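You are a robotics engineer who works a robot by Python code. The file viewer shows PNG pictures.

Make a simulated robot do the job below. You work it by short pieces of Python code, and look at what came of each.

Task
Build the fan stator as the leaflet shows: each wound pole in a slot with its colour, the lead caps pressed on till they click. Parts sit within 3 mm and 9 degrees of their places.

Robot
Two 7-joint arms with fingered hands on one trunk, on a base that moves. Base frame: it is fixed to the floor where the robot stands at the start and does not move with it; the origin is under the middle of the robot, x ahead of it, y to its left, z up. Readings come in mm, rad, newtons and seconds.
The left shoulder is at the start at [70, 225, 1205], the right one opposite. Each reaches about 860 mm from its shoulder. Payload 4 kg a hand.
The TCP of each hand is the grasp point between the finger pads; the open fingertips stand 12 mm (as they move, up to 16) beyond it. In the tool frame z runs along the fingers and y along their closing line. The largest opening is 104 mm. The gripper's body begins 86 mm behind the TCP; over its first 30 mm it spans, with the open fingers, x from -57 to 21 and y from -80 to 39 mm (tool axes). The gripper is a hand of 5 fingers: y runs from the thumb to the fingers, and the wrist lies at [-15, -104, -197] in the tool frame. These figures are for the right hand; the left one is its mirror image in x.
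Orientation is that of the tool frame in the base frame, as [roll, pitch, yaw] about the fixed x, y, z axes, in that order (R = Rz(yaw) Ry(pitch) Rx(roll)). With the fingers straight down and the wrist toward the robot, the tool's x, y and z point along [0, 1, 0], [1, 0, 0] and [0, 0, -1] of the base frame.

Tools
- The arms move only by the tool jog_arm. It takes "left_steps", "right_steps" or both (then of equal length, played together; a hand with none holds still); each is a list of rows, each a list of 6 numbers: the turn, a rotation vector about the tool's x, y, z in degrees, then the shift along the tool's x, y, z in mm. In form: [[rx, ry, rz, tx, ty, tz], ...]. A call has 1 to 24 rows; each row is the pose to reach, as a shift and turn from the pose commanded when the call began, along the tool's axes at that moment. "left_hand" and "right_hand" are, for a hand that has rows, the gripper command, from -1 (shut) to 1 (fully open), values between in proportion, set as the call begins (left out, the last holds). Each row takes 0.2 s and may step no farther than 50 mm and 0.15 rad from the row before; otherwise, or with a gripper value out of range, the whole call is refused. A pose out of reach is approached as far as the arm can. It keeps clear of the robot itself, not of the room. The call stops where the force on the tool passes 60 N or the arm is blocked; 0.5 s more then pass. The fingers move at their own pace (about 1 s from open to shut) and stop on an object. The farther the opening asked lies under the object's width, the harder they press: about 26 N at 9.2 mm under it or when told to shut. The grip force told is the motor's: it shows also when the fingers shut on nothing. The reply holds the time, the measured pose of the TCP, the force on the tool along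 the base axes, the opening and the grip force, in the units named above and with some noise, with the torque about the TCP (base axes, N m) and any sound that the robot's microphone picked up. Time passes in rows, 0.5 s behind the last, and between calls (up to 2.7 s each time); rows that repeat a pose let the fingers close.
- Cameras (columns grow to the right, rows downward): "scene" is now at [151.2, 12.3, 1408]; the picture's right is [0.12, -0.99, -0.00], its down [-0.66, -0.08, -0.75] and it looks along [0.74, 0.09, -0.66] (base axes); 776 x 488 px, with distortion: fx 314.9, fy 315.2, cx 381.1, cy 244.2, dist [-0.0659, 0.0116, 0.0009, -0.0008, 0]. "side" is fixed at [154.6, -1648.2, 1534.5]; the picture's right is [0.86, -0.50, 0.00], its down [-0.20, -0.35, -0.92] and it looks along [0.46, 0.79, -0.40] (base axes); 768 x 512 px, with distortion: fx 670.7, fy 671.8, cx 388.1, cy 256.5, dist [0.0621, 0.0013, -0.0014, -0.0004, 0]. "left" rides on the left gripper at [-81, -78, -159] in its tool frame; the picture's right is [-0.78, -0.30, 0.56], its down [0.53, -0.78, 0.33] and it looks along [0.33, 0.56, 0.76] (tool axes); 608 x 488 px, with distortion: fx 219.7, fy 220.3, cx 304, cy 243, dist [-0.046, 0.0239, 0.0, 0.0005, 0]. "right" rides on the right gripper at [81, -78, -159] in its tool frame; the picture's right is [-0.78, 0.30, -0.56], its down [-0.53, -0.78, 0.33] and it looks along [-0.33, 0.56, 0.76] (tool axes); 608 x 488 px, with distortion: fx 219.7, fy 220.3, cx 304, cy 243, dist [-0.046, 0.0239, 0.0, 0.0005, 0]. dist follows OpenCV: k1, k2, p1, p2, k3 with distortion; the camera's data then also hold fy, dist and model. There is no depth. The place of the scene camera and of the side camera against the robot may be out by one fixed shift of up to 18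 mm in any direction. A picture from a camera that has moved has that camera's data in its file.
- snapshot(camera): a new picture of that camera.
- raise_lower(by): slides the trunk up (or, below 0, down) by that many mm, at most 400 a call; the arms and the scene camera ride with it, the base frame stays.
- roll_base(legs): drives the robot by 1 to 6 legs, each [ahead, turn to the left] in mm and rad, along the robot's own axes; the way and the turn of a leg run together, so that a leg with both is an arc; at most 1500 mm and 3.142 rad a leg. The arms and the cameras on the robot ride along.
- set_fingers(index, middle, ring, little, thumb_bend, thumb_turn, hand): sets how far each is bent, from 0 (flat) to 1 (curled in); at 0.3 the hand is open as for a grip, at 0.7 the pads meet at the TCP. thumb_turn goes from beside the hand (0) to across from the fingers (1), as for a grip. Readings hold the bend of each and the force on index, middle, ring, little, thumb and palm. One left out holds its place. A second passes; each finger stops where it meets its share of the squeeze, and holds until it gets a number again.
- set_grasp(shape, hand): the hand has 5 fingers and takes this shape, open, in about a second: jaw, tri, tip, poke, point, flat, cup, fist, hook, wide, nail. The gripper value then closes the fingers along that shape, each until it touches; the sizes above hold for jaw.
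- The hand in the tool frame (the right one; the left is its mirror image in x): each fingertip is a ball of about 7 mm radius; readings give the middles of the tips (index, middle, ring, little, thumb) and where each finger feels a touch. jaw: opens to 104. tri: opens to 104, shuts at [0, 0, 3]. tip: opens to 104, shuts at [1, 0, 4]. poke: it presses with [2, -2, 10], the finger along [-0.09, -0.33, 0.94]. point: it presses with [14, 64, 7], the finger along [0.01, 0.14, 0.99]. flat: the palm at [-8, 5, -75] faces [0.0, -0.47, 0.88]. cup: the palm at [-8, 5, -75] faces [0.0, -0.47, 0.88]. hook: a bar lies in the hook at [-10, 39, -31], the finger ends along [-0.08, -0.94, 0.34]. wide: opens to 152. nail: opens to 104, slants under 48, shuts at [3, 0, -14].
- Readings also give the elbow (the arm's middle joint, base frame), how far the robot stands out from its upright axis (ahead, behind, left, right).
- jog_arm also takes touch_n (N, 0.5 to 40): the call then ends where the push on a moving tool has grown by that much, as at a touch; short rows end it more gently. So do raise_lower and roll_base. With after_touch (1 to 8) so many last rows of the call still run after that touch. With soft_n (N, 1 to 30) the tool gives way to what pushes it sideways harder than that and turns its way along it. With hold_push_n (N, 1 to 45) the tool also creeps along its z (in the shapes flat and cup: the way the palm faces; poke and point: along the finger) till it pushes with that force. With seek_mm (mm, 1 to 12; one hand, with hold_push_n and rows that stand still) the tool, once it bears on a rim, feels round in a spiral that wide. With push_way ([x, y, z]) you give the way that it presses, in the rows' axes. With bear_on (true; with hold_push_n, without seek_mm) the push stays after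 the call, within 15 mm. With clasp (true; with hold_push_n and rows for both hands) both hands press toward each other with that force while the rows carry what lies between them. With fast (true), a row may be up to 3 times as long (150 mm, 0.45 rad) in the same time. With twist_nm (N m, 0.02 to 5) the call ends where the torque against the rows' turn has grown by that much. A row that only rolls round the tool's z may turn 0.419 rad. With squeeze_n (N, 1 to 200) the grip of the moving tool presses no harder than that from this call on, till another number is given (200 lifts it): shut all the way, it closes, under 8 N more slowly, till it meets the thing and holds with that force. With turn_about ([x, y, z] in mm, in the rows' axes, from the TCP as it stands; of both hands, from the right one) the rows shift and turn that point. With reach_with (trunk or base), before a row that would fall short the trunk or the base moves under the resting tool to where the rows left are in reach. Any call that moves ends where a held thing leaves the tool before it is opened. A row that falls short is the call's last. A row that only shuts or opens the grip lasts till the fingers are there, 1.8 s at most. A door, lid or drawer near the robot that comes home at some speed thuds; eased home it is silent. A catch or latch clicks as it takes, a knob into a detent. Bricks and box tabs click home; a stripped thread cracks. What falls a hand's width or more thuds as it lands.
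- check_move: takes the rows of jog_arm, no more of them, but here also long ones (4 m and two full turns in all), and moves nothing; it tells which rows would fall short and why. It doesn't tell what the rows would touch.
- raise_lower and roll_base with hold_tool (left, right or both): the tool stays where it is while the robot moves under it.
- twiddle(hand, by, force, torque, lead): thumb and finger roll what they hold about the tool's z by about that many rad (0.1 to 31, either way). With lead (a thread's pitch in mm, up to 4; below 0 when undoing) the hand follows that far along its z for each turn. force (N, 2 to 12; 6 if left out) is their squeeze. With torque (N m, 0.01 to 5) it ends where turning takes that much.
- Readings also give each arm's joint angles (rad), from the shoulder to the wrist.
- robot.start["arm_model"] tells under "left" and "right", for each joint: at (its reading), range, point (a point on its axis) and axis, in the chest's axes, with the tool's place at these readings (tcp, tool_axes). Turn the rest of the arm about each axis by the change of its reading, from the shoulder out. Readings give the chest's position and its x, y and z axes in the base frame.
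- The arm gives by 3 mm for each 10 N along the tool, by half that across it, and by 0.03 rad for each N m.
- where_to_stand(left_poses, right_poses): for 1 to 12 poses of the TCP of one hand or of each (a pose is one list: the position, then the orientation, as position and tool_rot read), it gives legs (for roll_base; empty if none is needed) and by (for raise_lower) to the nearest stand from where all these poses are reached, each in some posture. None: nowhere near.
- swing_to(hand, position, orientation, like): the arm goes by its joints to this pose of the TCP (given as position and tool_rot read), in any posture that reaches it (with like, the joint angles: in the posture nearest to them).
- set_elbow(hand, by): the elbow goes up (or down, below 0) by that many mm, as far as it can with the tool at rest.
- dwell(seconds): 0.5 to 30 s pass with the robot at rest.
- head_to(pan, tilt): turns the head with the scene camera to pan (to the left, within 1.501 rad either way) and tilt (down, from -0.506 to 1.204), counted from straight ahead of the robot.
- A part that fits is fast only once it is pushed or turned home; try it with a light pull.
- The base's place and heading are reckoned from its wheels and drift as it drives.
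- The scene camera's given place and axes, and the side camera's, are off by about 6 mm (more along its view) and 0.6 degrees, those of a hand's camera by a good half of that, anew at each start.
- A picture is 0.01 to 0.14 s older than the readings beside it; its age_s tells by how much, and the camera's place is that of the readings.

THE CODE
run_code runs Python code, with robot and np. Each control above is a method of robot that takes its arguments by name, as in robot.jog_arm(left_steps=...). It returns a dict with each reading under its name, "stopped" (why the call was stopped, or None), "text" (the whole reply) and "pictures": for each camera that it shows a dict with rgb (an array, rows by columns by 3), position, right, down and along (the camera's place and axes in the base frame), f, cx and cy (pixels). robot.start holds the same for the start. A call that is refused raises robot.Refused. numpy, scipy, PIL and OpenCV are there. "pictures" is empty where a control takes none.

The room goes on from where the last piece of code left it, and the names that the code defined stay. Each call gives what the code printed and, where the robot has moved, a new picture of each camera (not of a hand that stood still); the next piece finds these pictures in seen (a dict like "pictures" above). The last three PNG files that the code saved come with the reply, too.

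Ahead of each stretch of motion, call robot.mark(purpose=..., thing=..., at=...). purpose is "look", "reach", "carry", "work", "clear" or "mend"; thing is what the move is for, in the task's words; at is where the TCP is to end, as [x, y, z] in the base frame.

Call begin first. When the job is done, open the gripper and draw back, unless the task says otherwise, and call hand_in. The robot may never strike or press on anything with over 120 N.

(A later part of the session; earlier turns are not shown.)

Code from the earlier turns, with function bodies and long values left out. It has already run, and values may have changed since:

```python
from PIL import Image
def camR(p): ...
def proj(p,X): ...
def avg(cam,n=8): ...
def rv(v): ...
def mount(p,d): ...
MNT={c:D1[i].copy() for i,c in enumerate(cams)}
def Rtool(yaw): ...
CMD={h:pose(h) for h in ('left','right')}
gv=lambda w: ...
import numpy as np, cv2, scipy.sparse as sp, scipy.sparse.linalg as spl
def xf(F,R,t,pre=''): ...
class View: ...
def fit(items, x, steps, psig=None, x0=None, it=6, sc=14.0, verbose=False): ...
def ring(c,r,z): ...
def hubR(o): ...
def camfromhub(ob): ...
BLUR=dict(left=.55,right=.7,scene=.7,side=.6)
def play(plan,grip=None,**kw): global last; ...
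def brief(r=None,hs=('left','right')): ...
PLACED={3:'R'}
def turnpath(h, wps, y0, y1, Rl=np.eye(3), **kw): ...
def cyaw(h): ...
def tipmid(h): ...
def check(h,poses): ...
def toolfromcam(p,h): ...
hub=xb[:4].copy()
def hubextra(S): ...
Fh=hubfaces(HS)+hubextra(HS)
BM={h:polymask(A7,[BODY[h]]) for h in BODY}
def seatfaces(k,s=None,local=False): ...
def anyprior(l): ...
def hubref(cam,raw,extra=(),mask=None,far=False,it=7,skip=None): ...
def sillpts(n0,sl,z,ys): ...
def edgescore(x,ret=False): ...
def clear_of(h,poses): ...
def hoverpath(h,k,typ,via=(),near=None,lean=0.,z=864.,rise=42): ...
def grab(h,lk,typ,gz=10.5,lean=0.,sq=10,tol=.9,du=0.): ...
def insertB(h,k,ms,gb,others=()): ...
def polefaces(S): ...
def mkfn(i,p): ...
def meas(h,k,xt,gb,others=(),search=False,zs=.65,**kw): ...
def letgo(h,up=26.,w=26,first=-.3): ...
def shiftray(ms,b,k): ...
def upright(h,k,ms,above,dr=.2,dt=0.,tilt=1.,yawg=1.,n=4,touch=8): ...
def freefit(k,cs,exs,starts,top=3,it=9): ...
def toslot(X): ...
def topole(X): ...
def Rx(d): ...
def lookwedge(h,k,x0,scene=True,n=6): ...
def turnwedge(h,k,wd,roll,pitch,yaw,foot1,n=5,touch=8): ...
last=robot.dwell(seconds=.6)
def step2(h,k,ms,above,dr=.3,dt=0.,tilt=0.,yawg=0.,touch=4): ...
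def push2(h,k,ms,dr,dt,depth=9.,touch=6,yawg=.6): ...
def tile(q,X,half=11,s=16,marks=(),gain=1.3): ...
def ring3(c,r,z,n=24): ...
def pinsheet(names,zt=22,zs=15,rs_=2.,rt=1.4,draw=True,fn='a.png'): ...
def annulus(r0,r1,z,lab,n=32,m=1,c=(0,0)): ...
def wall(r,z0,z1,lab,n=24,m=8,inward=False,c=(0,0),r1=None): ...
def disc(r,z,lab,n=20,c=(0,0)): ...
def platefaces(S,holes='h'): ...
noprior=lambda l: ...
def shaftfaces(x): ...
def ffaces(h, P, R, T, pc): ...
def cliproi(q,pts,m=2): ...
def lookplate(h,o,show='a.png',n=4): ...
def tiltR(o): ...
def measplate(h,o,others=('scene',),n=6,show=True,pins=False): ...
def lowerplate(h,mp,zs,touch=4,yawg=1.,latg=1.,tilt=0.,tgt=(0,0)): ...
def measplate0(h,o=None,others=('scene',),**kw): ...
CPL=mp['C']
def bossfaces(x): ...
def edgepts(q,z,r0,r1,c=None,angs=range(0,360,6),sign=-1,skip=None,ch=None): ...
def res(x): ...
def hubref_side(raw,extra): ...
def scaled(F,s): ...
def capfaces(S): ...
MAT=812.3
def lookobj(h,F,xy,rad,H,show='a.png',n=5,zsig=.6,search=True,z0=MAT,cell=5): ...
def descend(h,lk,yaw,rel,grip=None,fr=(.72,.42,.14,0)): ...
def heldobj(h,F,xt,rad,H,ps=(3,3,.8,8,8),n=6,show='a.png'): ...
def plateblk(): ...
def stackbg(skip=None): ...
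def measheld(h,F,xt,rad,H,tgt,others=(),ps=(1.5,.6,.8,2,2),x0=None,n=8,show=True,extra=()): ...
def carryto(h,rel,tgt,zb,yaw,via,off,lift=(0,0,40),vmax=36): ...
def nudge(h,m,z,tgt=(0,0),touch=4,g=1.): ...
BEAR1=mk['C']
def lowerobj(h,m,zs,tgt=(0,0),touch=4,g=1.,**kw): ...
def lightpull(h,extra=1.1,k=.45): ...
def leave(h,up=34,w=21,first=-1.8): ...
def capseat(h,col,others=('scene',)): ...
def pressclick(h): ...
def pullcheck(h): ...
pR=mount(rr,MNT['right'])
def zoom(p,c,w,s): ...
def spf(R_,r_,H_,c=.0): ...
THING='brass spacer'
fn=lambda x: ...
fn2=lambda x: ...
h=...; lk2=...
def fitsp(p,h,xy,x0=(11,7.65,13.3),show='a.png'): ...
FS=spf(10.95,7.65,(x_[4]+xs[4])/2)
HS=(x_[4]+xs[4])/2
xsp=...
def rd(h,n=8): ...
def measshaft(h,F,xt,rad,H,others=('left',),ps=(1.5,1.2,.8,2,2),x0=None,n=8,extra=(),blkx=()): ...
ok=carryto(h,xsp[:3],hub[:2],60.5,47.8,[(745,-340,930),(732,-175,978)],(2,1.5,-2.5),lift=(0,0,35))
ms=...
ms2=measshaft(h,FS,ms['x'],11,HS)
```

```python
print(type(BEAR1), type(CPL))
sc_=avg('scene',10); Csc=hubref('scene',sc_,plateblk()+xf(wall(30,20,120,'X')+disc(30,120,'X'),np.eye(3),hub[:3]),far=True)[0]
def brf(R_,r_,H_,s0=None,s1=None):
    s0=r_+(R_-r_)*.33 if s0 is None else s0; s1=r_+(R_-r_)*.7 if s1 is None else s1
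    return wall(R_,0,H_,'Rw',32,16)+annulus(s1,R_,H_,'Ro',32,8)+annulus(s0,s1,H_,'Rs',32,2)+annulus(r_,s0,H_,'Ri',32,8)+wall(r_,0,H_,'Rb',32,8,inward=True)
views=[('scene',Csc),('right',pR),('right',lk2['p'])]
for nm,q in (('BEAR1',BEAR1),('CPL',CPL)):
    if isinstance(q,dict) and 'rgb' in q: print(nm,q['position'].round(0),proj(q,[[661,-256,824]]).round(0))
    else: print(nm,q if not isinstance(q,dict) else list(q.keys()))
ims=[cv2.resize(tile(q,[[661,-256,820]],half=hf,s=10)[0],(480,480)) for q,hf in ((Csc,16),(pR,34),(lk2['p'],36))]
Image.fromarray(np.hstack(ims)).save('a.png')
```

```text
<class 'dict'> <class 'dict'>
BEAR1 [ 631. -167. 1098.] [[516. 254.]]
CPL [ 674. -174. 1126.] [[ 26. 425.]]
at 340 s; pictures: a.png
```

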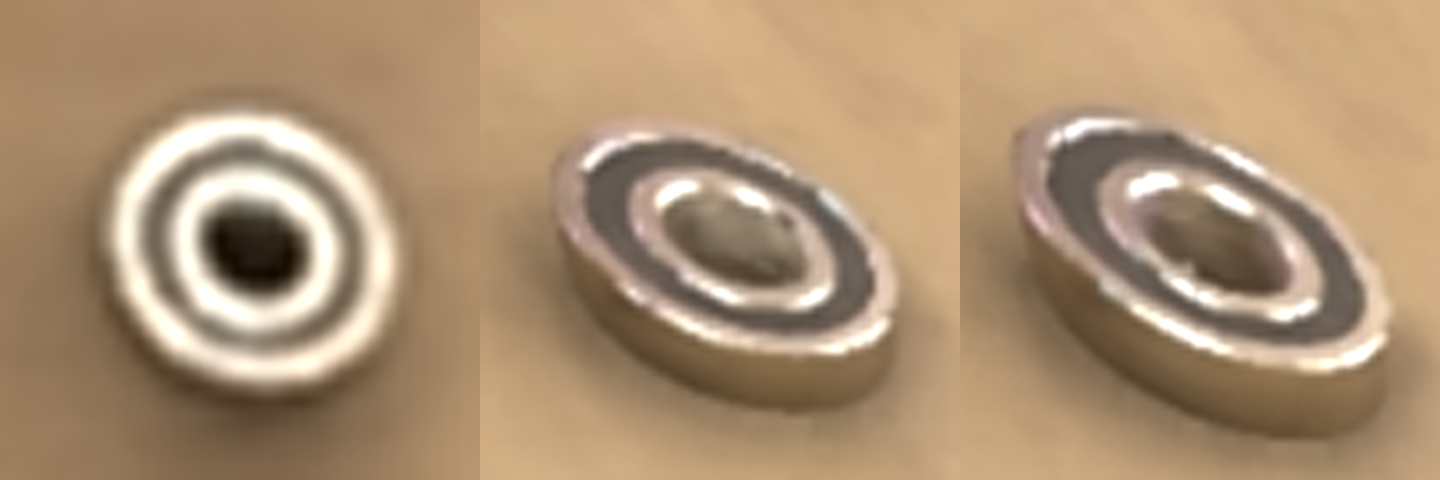

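```python
res=[];ims=[]
for nm,q in (('scene',Csc),('right',pR),('right',lk2['p']),('left',BEAR1)):
    o=np.r_[661,-256,MAT]
    v=View(q,cliproi(q,np.vstack([ring(o,25,MAT),ring(o,25,MAT+13)])),ss=5,cell=5,blur=BLUR[nm],mask=None)
    fn=lambda x,q=q:(xf(brf(*x[2:7]),np.eye(3),np.r_[x[:2],MAT]),camR(q),q['position'])
    best=[]
    for du in (-4,-2,0,2,4):
        for dw in (-4,-2,0,2,4):
            z=np.r_[661+du,-256+dw,17.5,7.6,11,10.7,14.7]; v.solve(v.render(*fn(z)),noprior,25); best.append((v.cost,tuple(z)))
    x,Hm=fit([(v,fn,list(range(7)),noprior)],np.array(min(best)[1]),[.25]*7,[10,10,2,1,3 if nm!='scene' else .5,2,2],it=9,sc=20)
    print(nm,x.round(2),np.sqrt(np.diag(np.linalg.inv(Hm))).round(2),'%.3f'%v.cost); res.append(x)
    im=np.hstack(v.show(10,1.1)); ims.append(cv2.resize(im,(900,int(900*im.shape[0]/im.shape[1]))))
Image.fromarray(np.vstack(ims)).save('a.png')
```

```text
scene [ 660.6  -257.1    17.76    7.01   11.22   11.43   13.88] [0.2  0.1  0.18 0.21 0.36 0.24 0.23] 0.090
right [ 662.27 -257.22   17.65    7.39    9.8    10.61   14.68] [0.07 0.35 0.12 0.13 0.32 0.1  0.09] 0.085
right [ 661.93 -258.47   17.52    7.24   10.23   10.45   14.55] [0.06 0.37 0.1  0.1  0.29 0.08 0.08] 0.093
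left [ 660.79 -257.06   17.18    7.76   11.8    10.15   14.93] [0.04 0.1  0.05 0.06 0.28 0.05 0.05] 0.086
at 340 s; pictures: a.png
```

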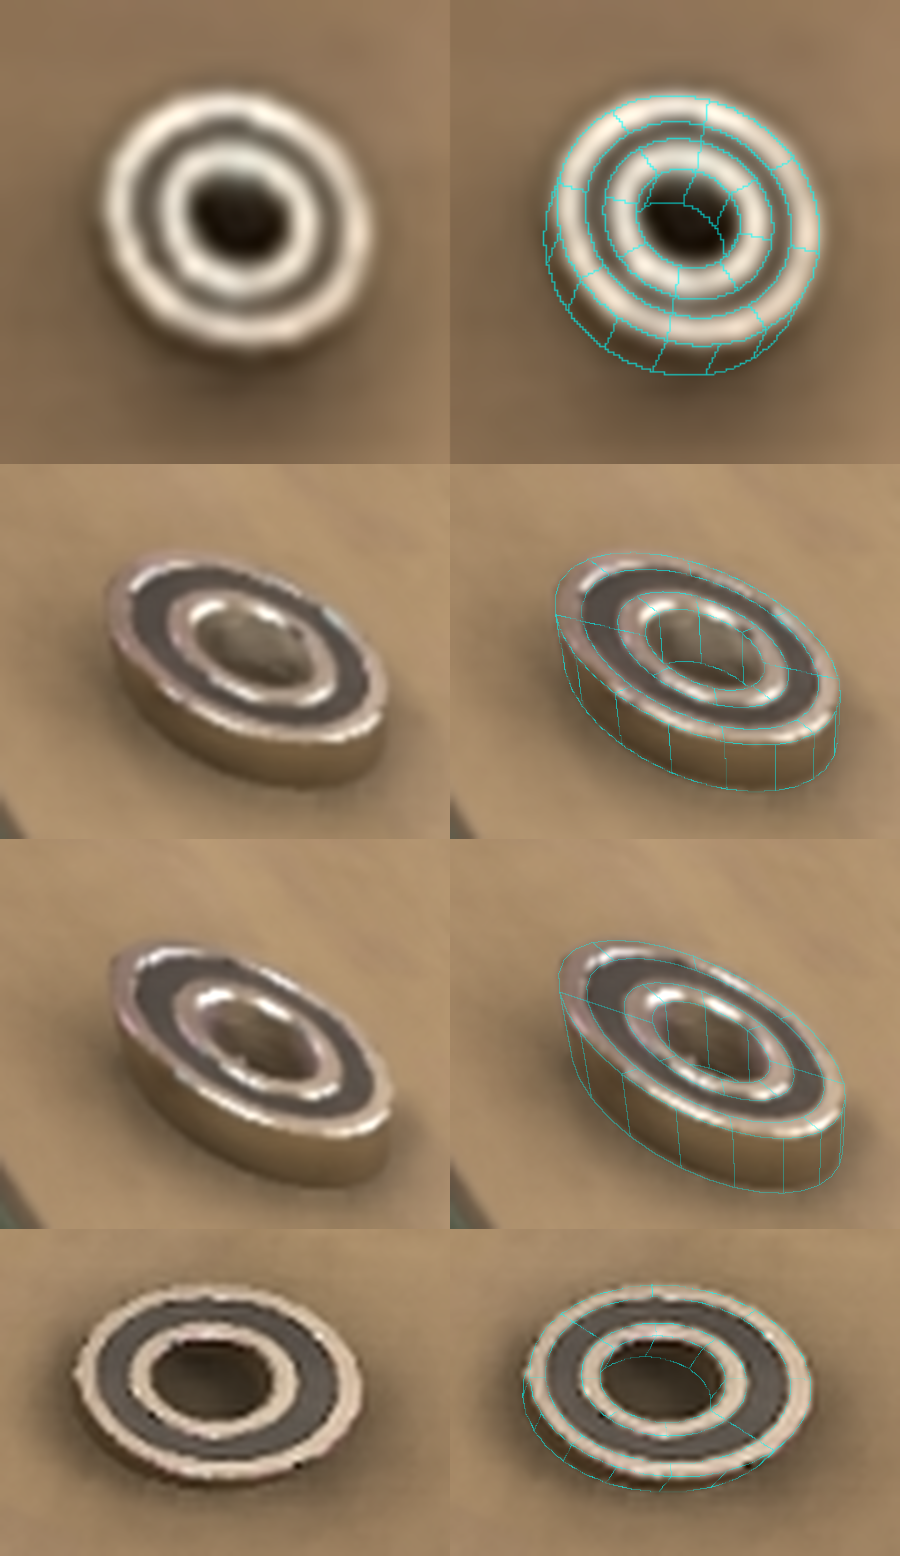

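```python
FB=brf(17.45,7.55,10.6,10.4,14.75); HB=10.6; BXY=np.array([661.2,-257.3])
leave(h,up=41,w=23,first=0)
THING='bearing'
tg=np.r_[BXY-[.5,0],MAT+12+26]
pl=turnpath(h,[CMD[h][0]+[-6,-50,8],np.r_[tg[:2]+[12,25],935],tg+[0,0,22],tg],cyaw(h),47.8,np.eye(3),vmax=36,wmax=.14,blend=20)
tx=check(h,pl)['text']; print(len(pl),tx[:200])
if tx.startswith('every'):
    robot.mark(purpose='reach',thing=THING,at=[float(v) for v in np.r_[BXY,MAT+12]])
    play({h:pl},{h:gv(46)}); brief(hs=[h])
    lb=lookobj(h,FB,BXY,17.5,HB,search=True,zsig=.5)
```

```text
t 341.6 right [727.8 -69.9 970.8] yaw 47.7 F [0.0, 0.5, 0.0] w 23.6 g 0.1 tips [-0.5, 19.8, 4.0] [0.8, -19.9, 2.8]
  clearance sill, shaft (232.8, 57.4)
9 every row is in reach
right fingertips at the last pose, as now bent (base frame): [[676.0, -241.0, 844.0], [667.0, -263.0, 897.0], [678.0, -277.0, 904.0], [685.0, -286.0, 910.0], [650.0, -270.0, 845.
t 343.9 right [ 663.9 -254.4  847.4] yaw 47.6 F [0.4, 0.2, 0.8] w 44.9 g 0.0 tips [0.2, 30.1, 4.3] [0.2, -30.7, 3.0]
at [ 662.05 -257.26  812.66] sd [0.17 0.04 0.24] cost 0.130 tool [ 663.9 -256.3  845.8] in tool [ 0.62 -2.01 33.14]
at 344 s; pictures: scene, right, side, a.png
```

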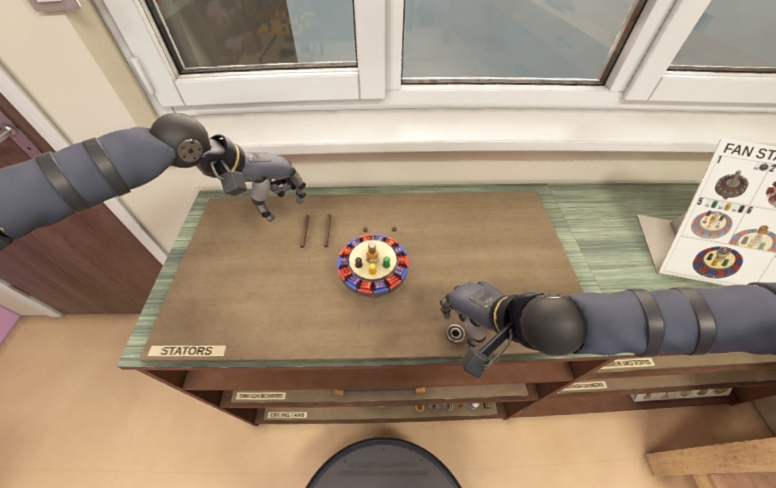

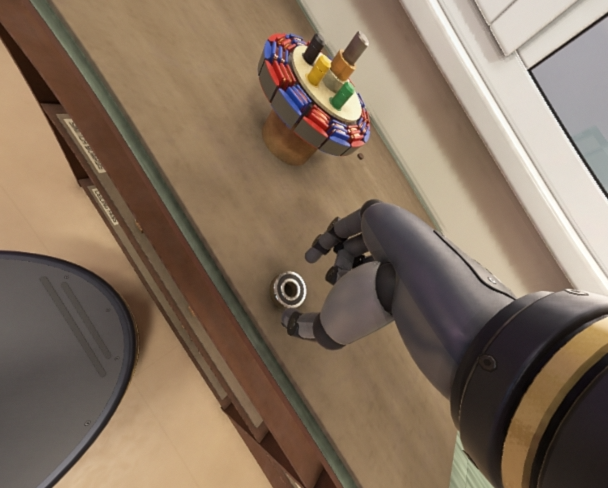

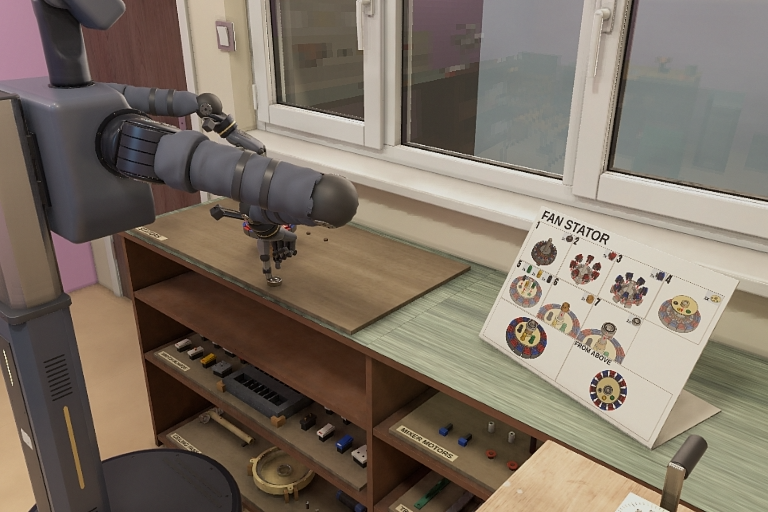

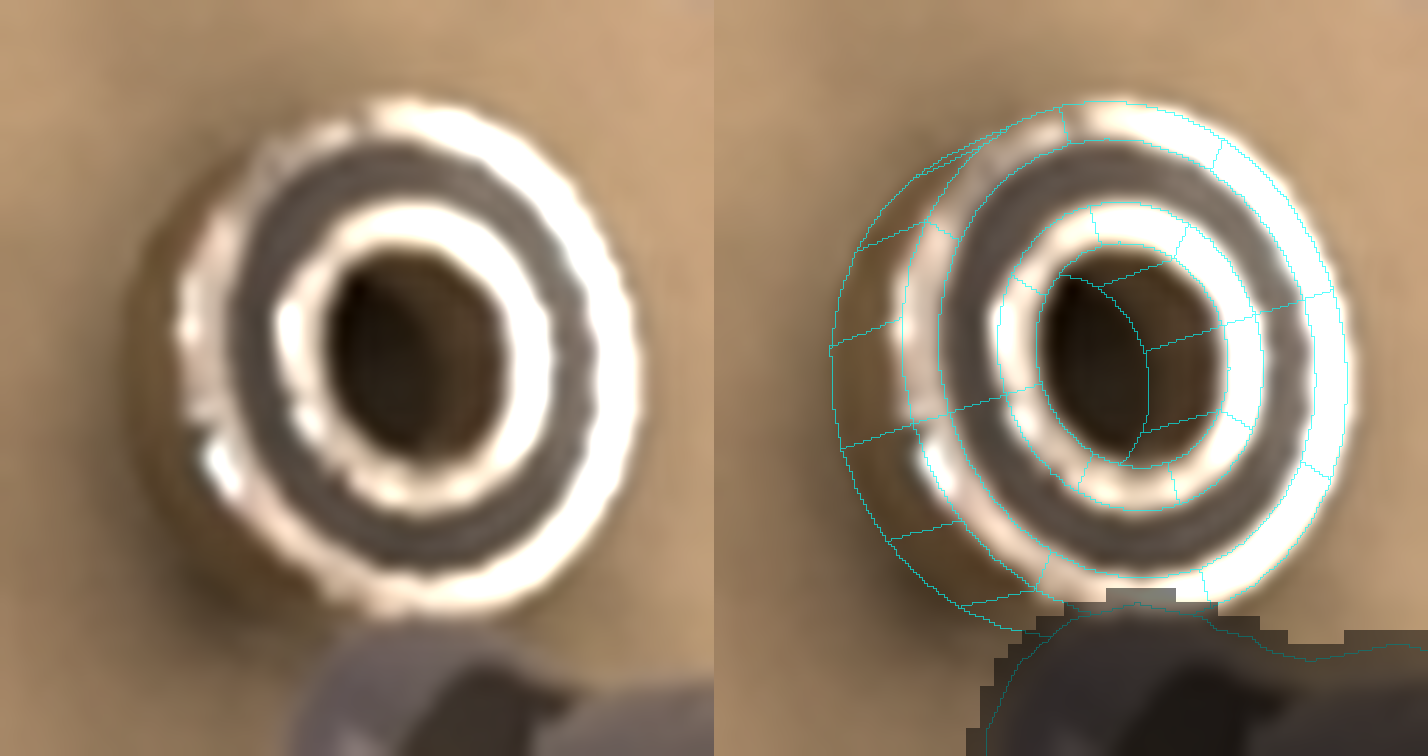

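```python
c=CMD[h]; Rd=Rtool(47.8); Pd=lb['o']-Rd@np.array([.3,-.6,12.]); tg=c[0]+Pd-lb['P']; print((tg-c[0]).round(1))
play({h:[(tg+[0,0,z],Rd) for z in (15.5,10.5,6.5,3.8,2.,.6,-.7,-2.,-3.2)]},touch_n=3.5); brief(hs=[h]); print(last[h+'_finger forces'],last.get(h+'_touch'))
lb2=lookobj(h,FB,lb['o'][:2],17.5,HB,search=False,zsig=.5)
```

```text
[ -1.2  -0.7 -21.1]
t 346.1 right [ 662.7 -254.6  823.6] yaw 47.7 F [0.3, -1.6, 1.6] w 44.7 g 0.1 tips [0.2, 30.1, 4.3] [0.2, -30.7, 3.0]
[2.2, 0.1, 0.0, 0.1, 0.1, 0.0] [[2.4, 31.8, 12.2], None, None, None, None]
at [ 661.93 -257.23  812.39] sd [0.19 0.04 0.24] cost 0.154 tool [ 663.5 -256.2  821.9] in tool [ 0.44 -1.86  9.46]
at 346 s; pictures: scene, right, side, a.png
```

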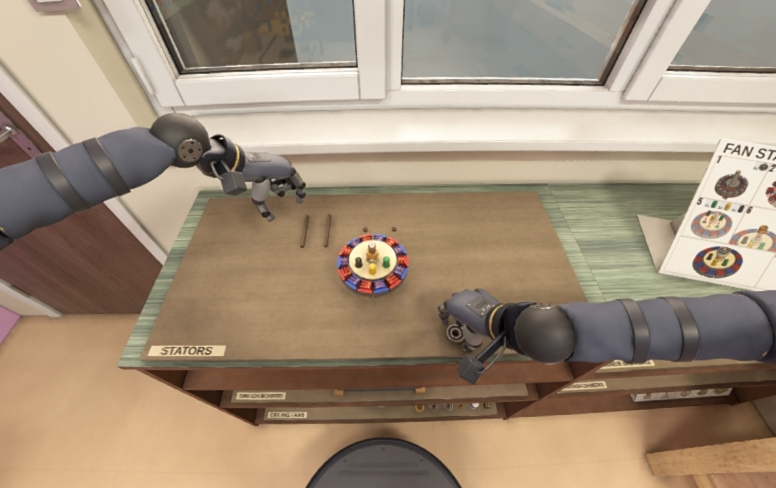

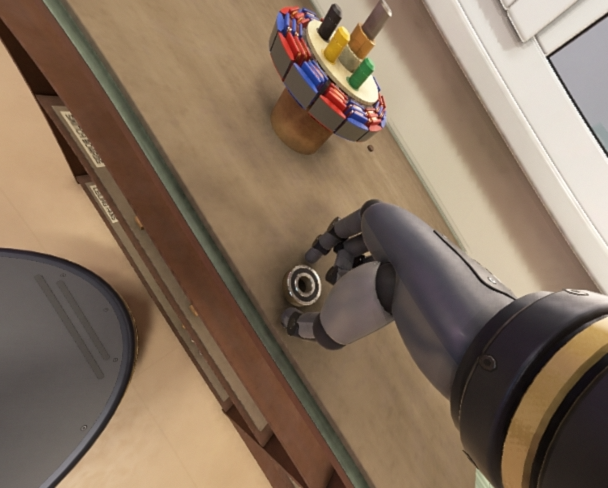

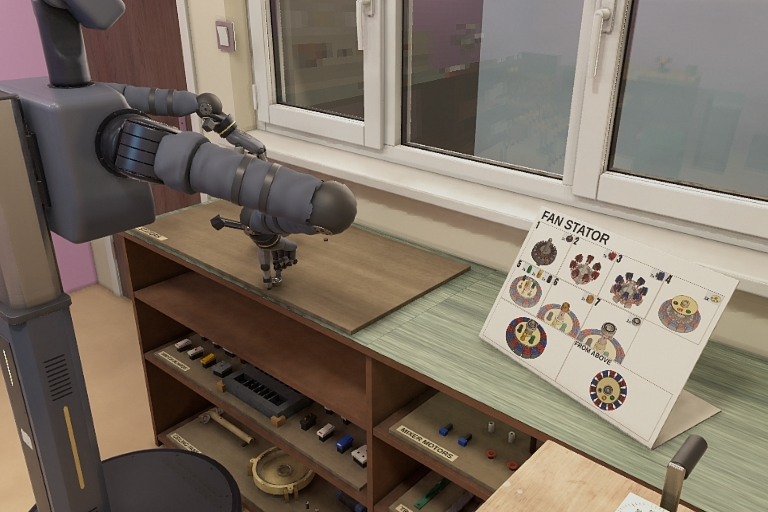

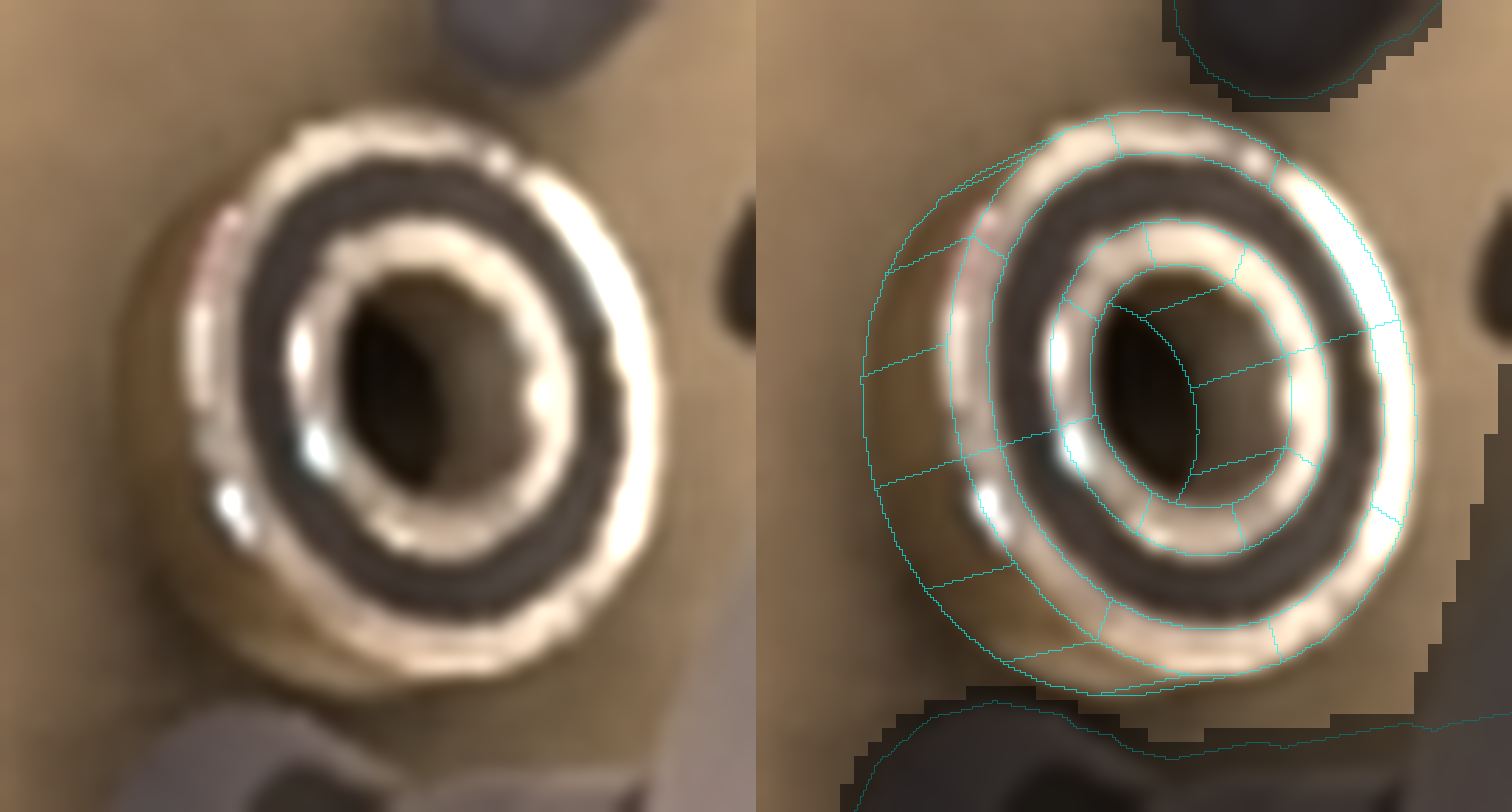

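```python
c=CMD[h]; c2=(c[0]+[0,0,.8],c[1]); play({h:[c2]*3},{h:-1},squeeze_n=11); brief(hs=[h]); print(last[h+'_finger forces'],last.get(h+'_touch'))
xb=heldobj(h,FB,np.r_[-.4,tipmid(h),11.3,0,0],17.5,HB,ps=(1.5,1,.6,2,2),show='b.png')
```

```text
t 347.9 right [ 663.2 -254.8  824.1] yaw 47.7 F [-0.5, 1.2, 0.0] w 27.5 g 10.5 tips [0.5, 20.8, 3.9] [0.7, -23.1, 2.4]
[11.6, 0.0, 0.0, 0.1, 10.3, 0.0] [[0.4, 18.9, 4.7], None, None, None, [0.1, -18.1, 2.9]]
in tool [ 0.13 -1.45 10.67  0.81 -0.84] sd [0.19 0.18 0.31 0.49 0.3 ] cost 0.150 tipmid -1.1500000000000004
at 348 s; pictures: scene, right, side, b.png
```

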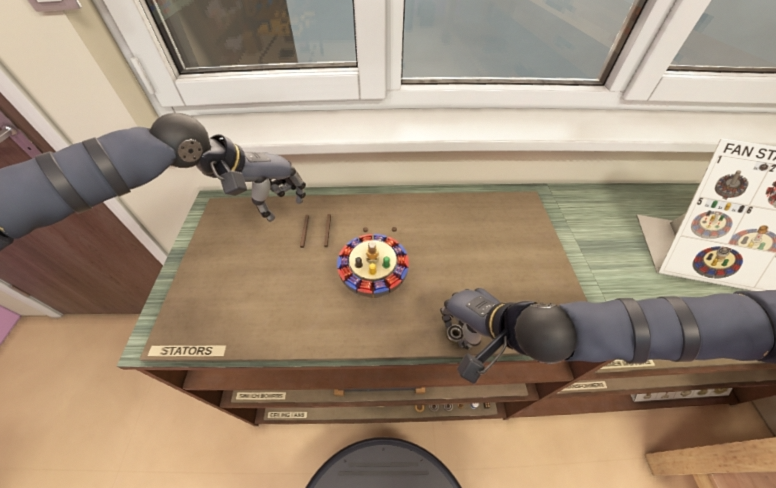

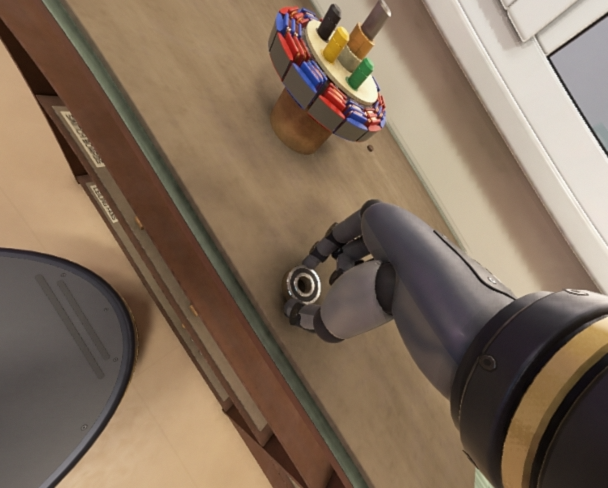

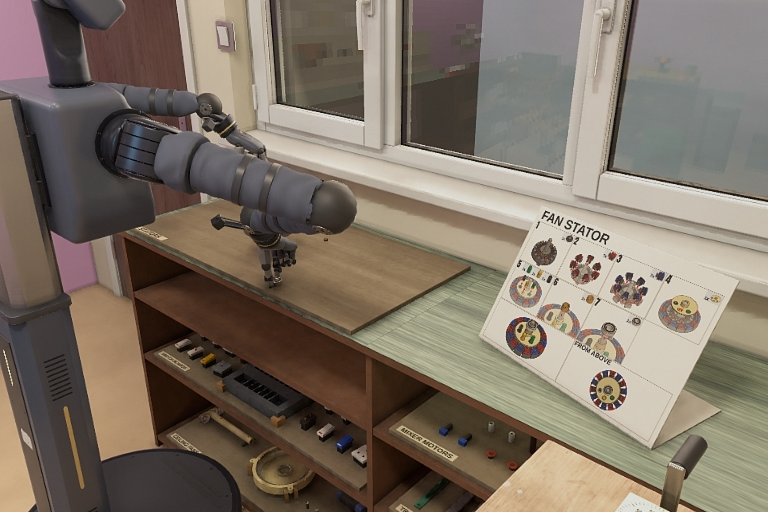

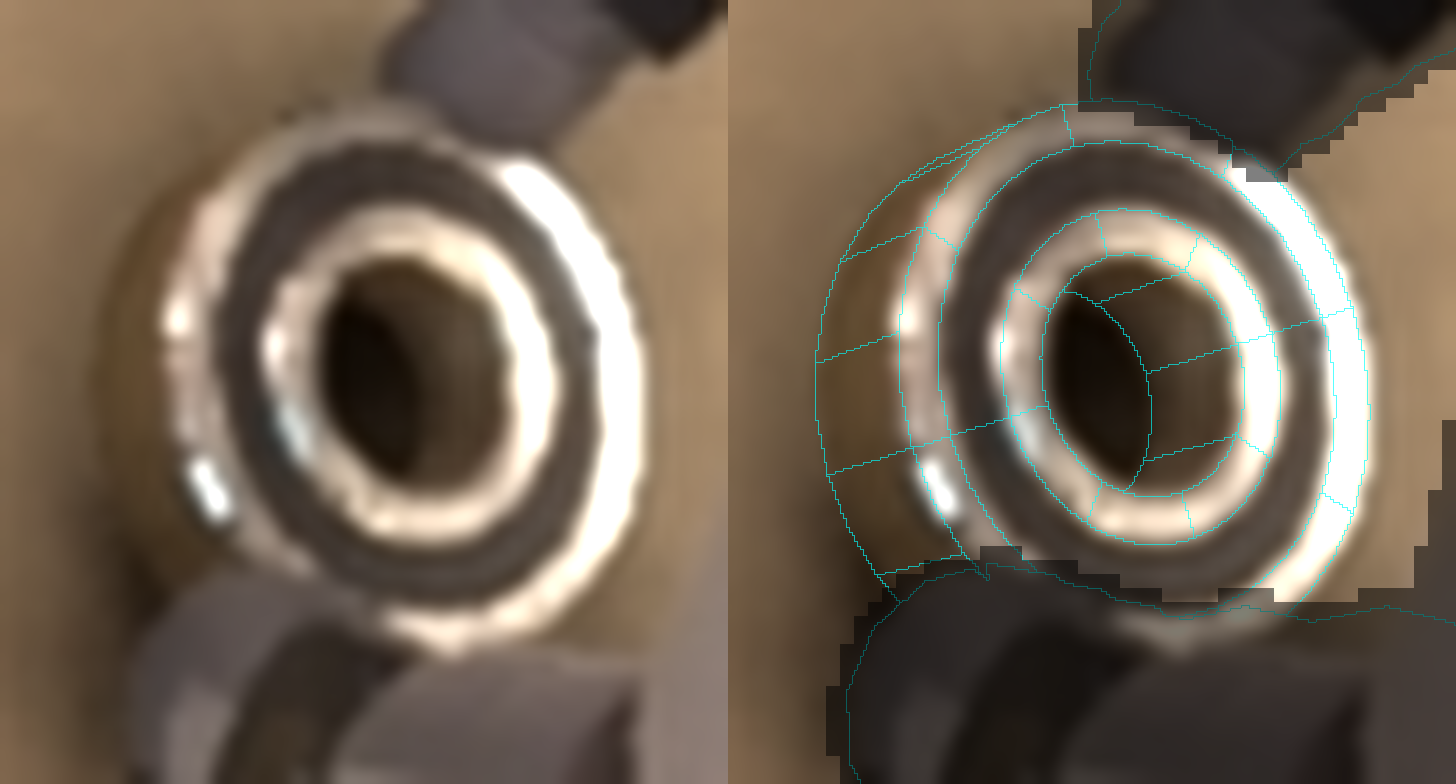

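```python
SPB=[(f[0],f[1],'P'+f[2]) for f in xf(wall(10.95,0,HS,'Bw',32,8)+annulus(7.3,10.95,HS,'Bt',32,8),np.eye(3),hub[:3]+[0,0,20.6])]
SPX=xf(wall(12.5,20,35,'X')+disc(12.5,35,'X'),np.eye(3),hub[:3])
ok=carryto(h,xb[:3]+[-.5,.3,.8],hub[:2],60.5,47.8,[(676,-222,925),(708,-130,975)],(2.6,.9,-1.8),lift=(0,0,35),vmax=34)
if ok: mb1=measshaft(h,FB,xb+[-.5,.3,.8,0,0],17.5,HB,extra=SPB,blkx=SPX,ps=(1.5,1.2,1.2,3,3))
```

```text
clearance sill, shaft (222.5, 49.1)
10 rows
t 350.4 right [729.1 -71.4 965.3] yaw 47.7 F [0.6, 0.0, -0.6] w 27.4 g 11.3 tips [0.5, 20.8, 3.9] [0.7, -23.1, 2.4]
[10.3, 0.0, 0.0, 0.1, 10.4, 0.0] [[-1.0, 17.0, 4.3], None, None, None, [0.1, -18.3, 2.6]]
left hub err [-0.22 -0.3  -0.36  0.11  0.14 -0.31] cost 0.37
hub err [ 1.62  0.2  -0.36  0.08  0.18 -0.14] tool-cmd [ 3.6  0.7 -1.6] in tool [-0.78 -0.93 11.9 ] tipmid -1.2 cost [0.22, 0.29] sd [0.06 0.04 0.06 0.21 0.24]
bottom centre from shaft axis [ 1.47 -0.35 60.27] tilt [-0.6  0.4]
at 350 s; pictures: scene, right, side, a.png, b.png
```

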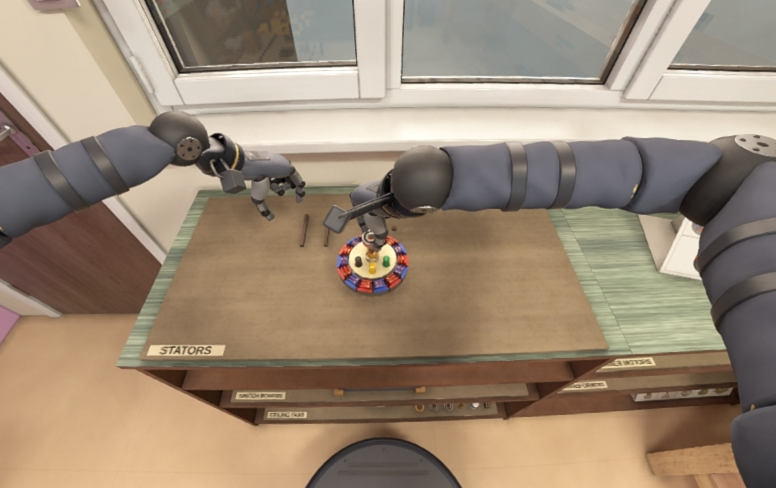

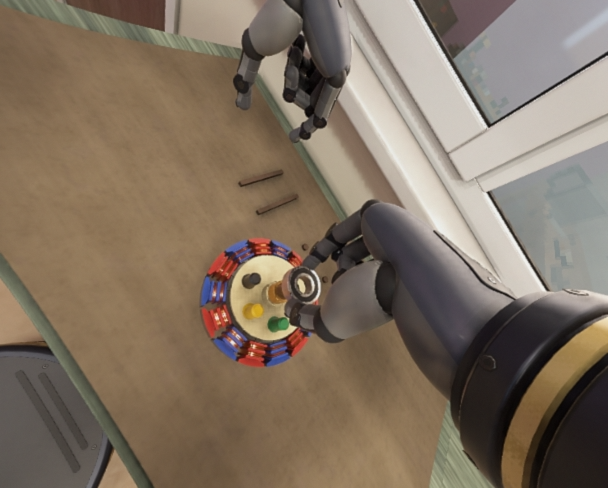

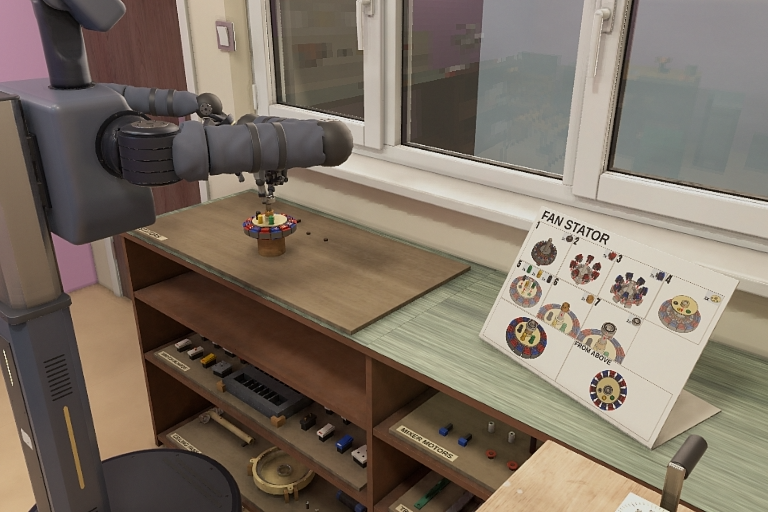

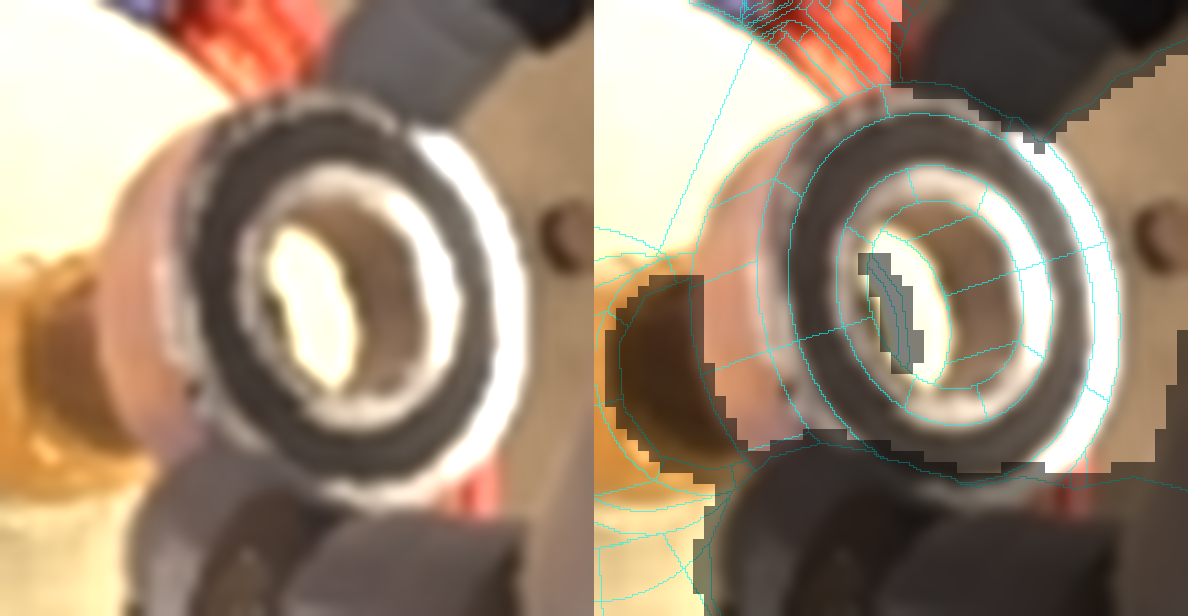

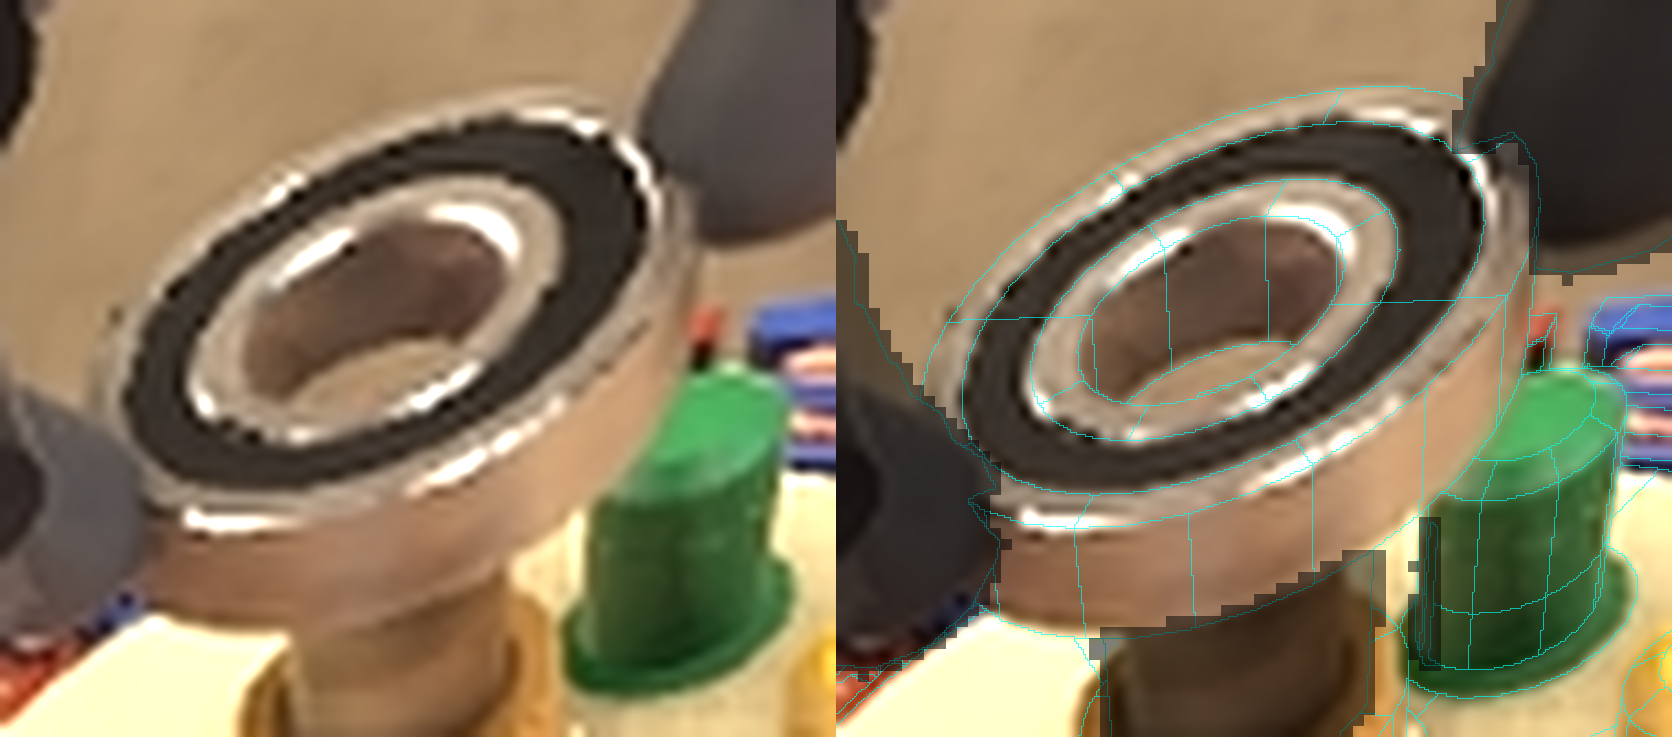

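```python
robot.mark(purpose='carry',thing=THING,at=[float(v) for v in CMD[h][0]+[-1.1,0,-27]])
lowerobj(h,mb1,np.r_[58.5,57,55.7,54.4,53.1,51.6,49.5,46.5,43,40,37.5,35.7,34.3,33,31.7,30.4,29.1],tgt=(.35,-.35),g=1.,touch=5)
mb2=measshaft(h,FB,mb1['x'],17.5,HB,extra=SPB,blkx=SPX,ps=(1.5,1.2,1.2,3,3))
```

```text
t 354.2 right [728.2 -69.  939.5] yaw 47.7 F [-0.4, 0.0, 1.0] w 27.2 g 11.0 tips [0.5, 20.8, 3.9] [0.0, -23.0, 3.6]
STOPPED: stopped in row 17 (right hand): the force on the tool changed by as much as was asked; the commanded pose now lies on the row's line, as far along as 
[10.7, 0.0, 0.0, 0.0, 11.2, 0.0] [[-0.6, 17.3, 3.4], None, None, None, [0.4, -18.0, 2.6]] commanded height 34.5
left hub err [-0.21 -0.46 -0.62  0.08  0.04 -0.36] cost 0.36
hub err [ 0.35 -0.58 -1.9   0.07  0.23  0.01] tool-cmd [ 3.6  1.8 -1.8] in tool [-1.3  -1.25 11.41] tipmid -1.1 cost [0.23, 0.29] sd [0.09 0.07 0.11 0.39 0.34]
bottom centre from shaft axis [ 0.51  0.17 34.81] tilt [ 0.1 -0.6]
at 354 s; pictures: scene, right, side, a.png, b.png
```

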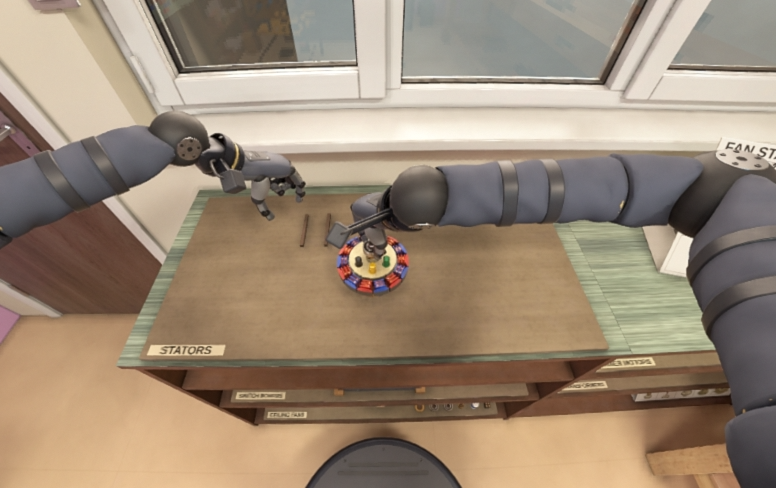

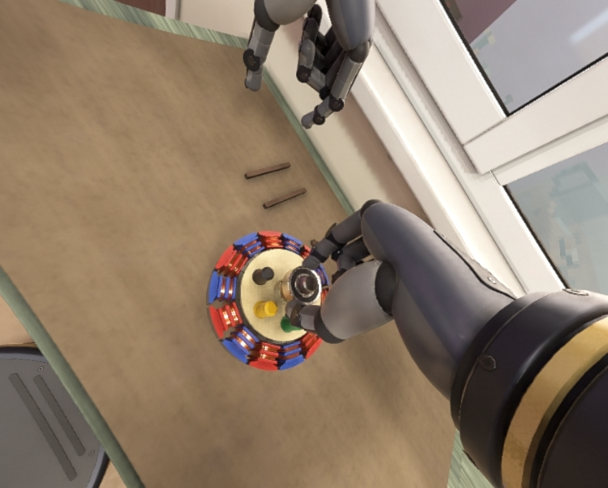

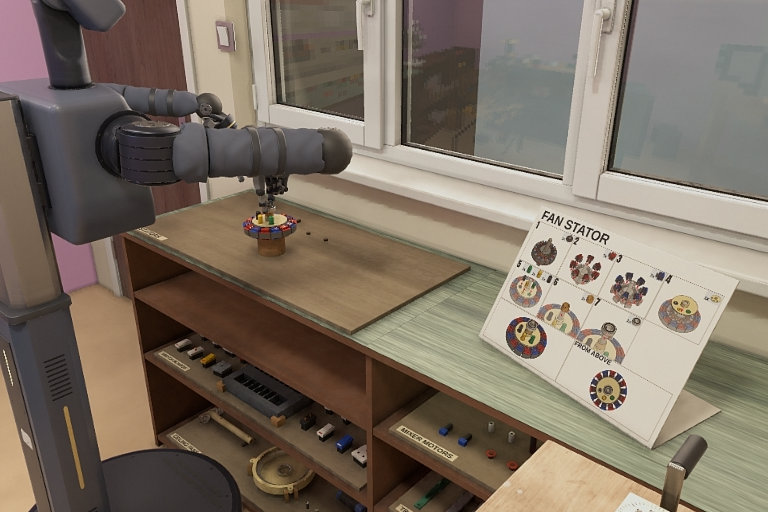

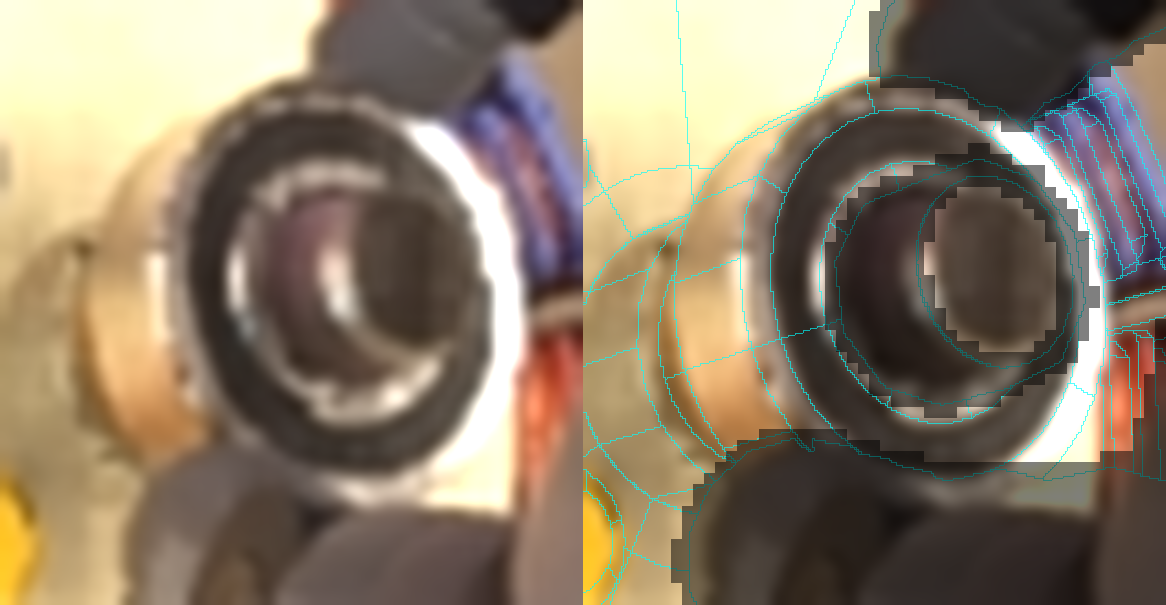

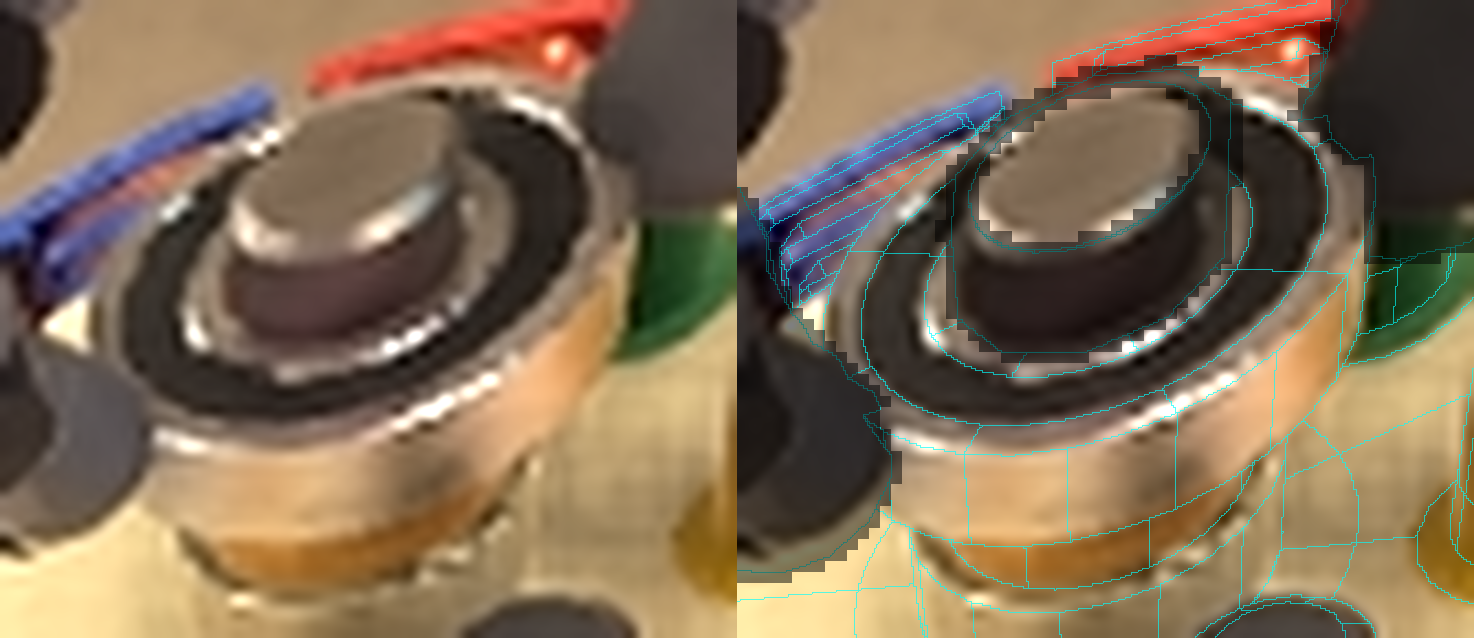

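```python
for nm,q0 in (('lb2',lb2['p']),('lb',lb['p'])):
    o=np.r_[hub,0,0]; F=Fh+sum([seatfaces(k,local=True) for k in PLACED],[])
    v=View(q0,cliproi(q0,np.vstack([ring(o,70,o[2]+5),ring(o,70,o[2]-19)])),ss=3,mask=BM['right'],blur=BLUR['right'])
    fn=lambda x:(xf(F,hubR(x),x[:3])+plateblk()+SPX,camR(q0),q0['position'])
    o,Hm=fit([(v,fn,list(range(6)),anyprior)],o,[.3,.3,.35,.35,.5,.5],[1.5,1.5,1.5,.15,.2,.2],it=8)
    Cq=camfromhub(dict(p=q0,o=o))
    marks=[(ring(hub,11,hub[2]+20.7),(0,255,0)),(ring(hub,11,hub[2]+34.7),(0,255,255)),(ring(hub,7.16,hub[2]+54.8),(255,0,255)),(ring(hub,13.3,hub[2]+9.3),(255,0,0))]
    a=tile(Cq,[hub[:3]+[0,0,30]],half=30,s=14)[0] if proj(Cq,[hub[:3]+[0,0,30]])[0,1]>30 else None
    print(nm,(o-np.r_[hub,0,0]).round(2),proj(Cq,[hub[:3]+[0,0,30]]))
    if a is not None: Image.fromarray(np.hstack([a,tile(Cq,[hub[:3]+[0,0,30]],half=30,s=14,marks=marks)[0]])).save('a.png' if nm=='lb2' else 'b.png')
```

```text
lb2 [ 1.63  0.61 -0.17  0.07  0.34 -0.37] [[362.73897734  39.10048937]]
lb [ 1.64  0.32  0.13 -0.01  0.24 -0.2 ] [[344.12534514  63.72219353]]
at 354 s; pictures: a.png, b.png
```

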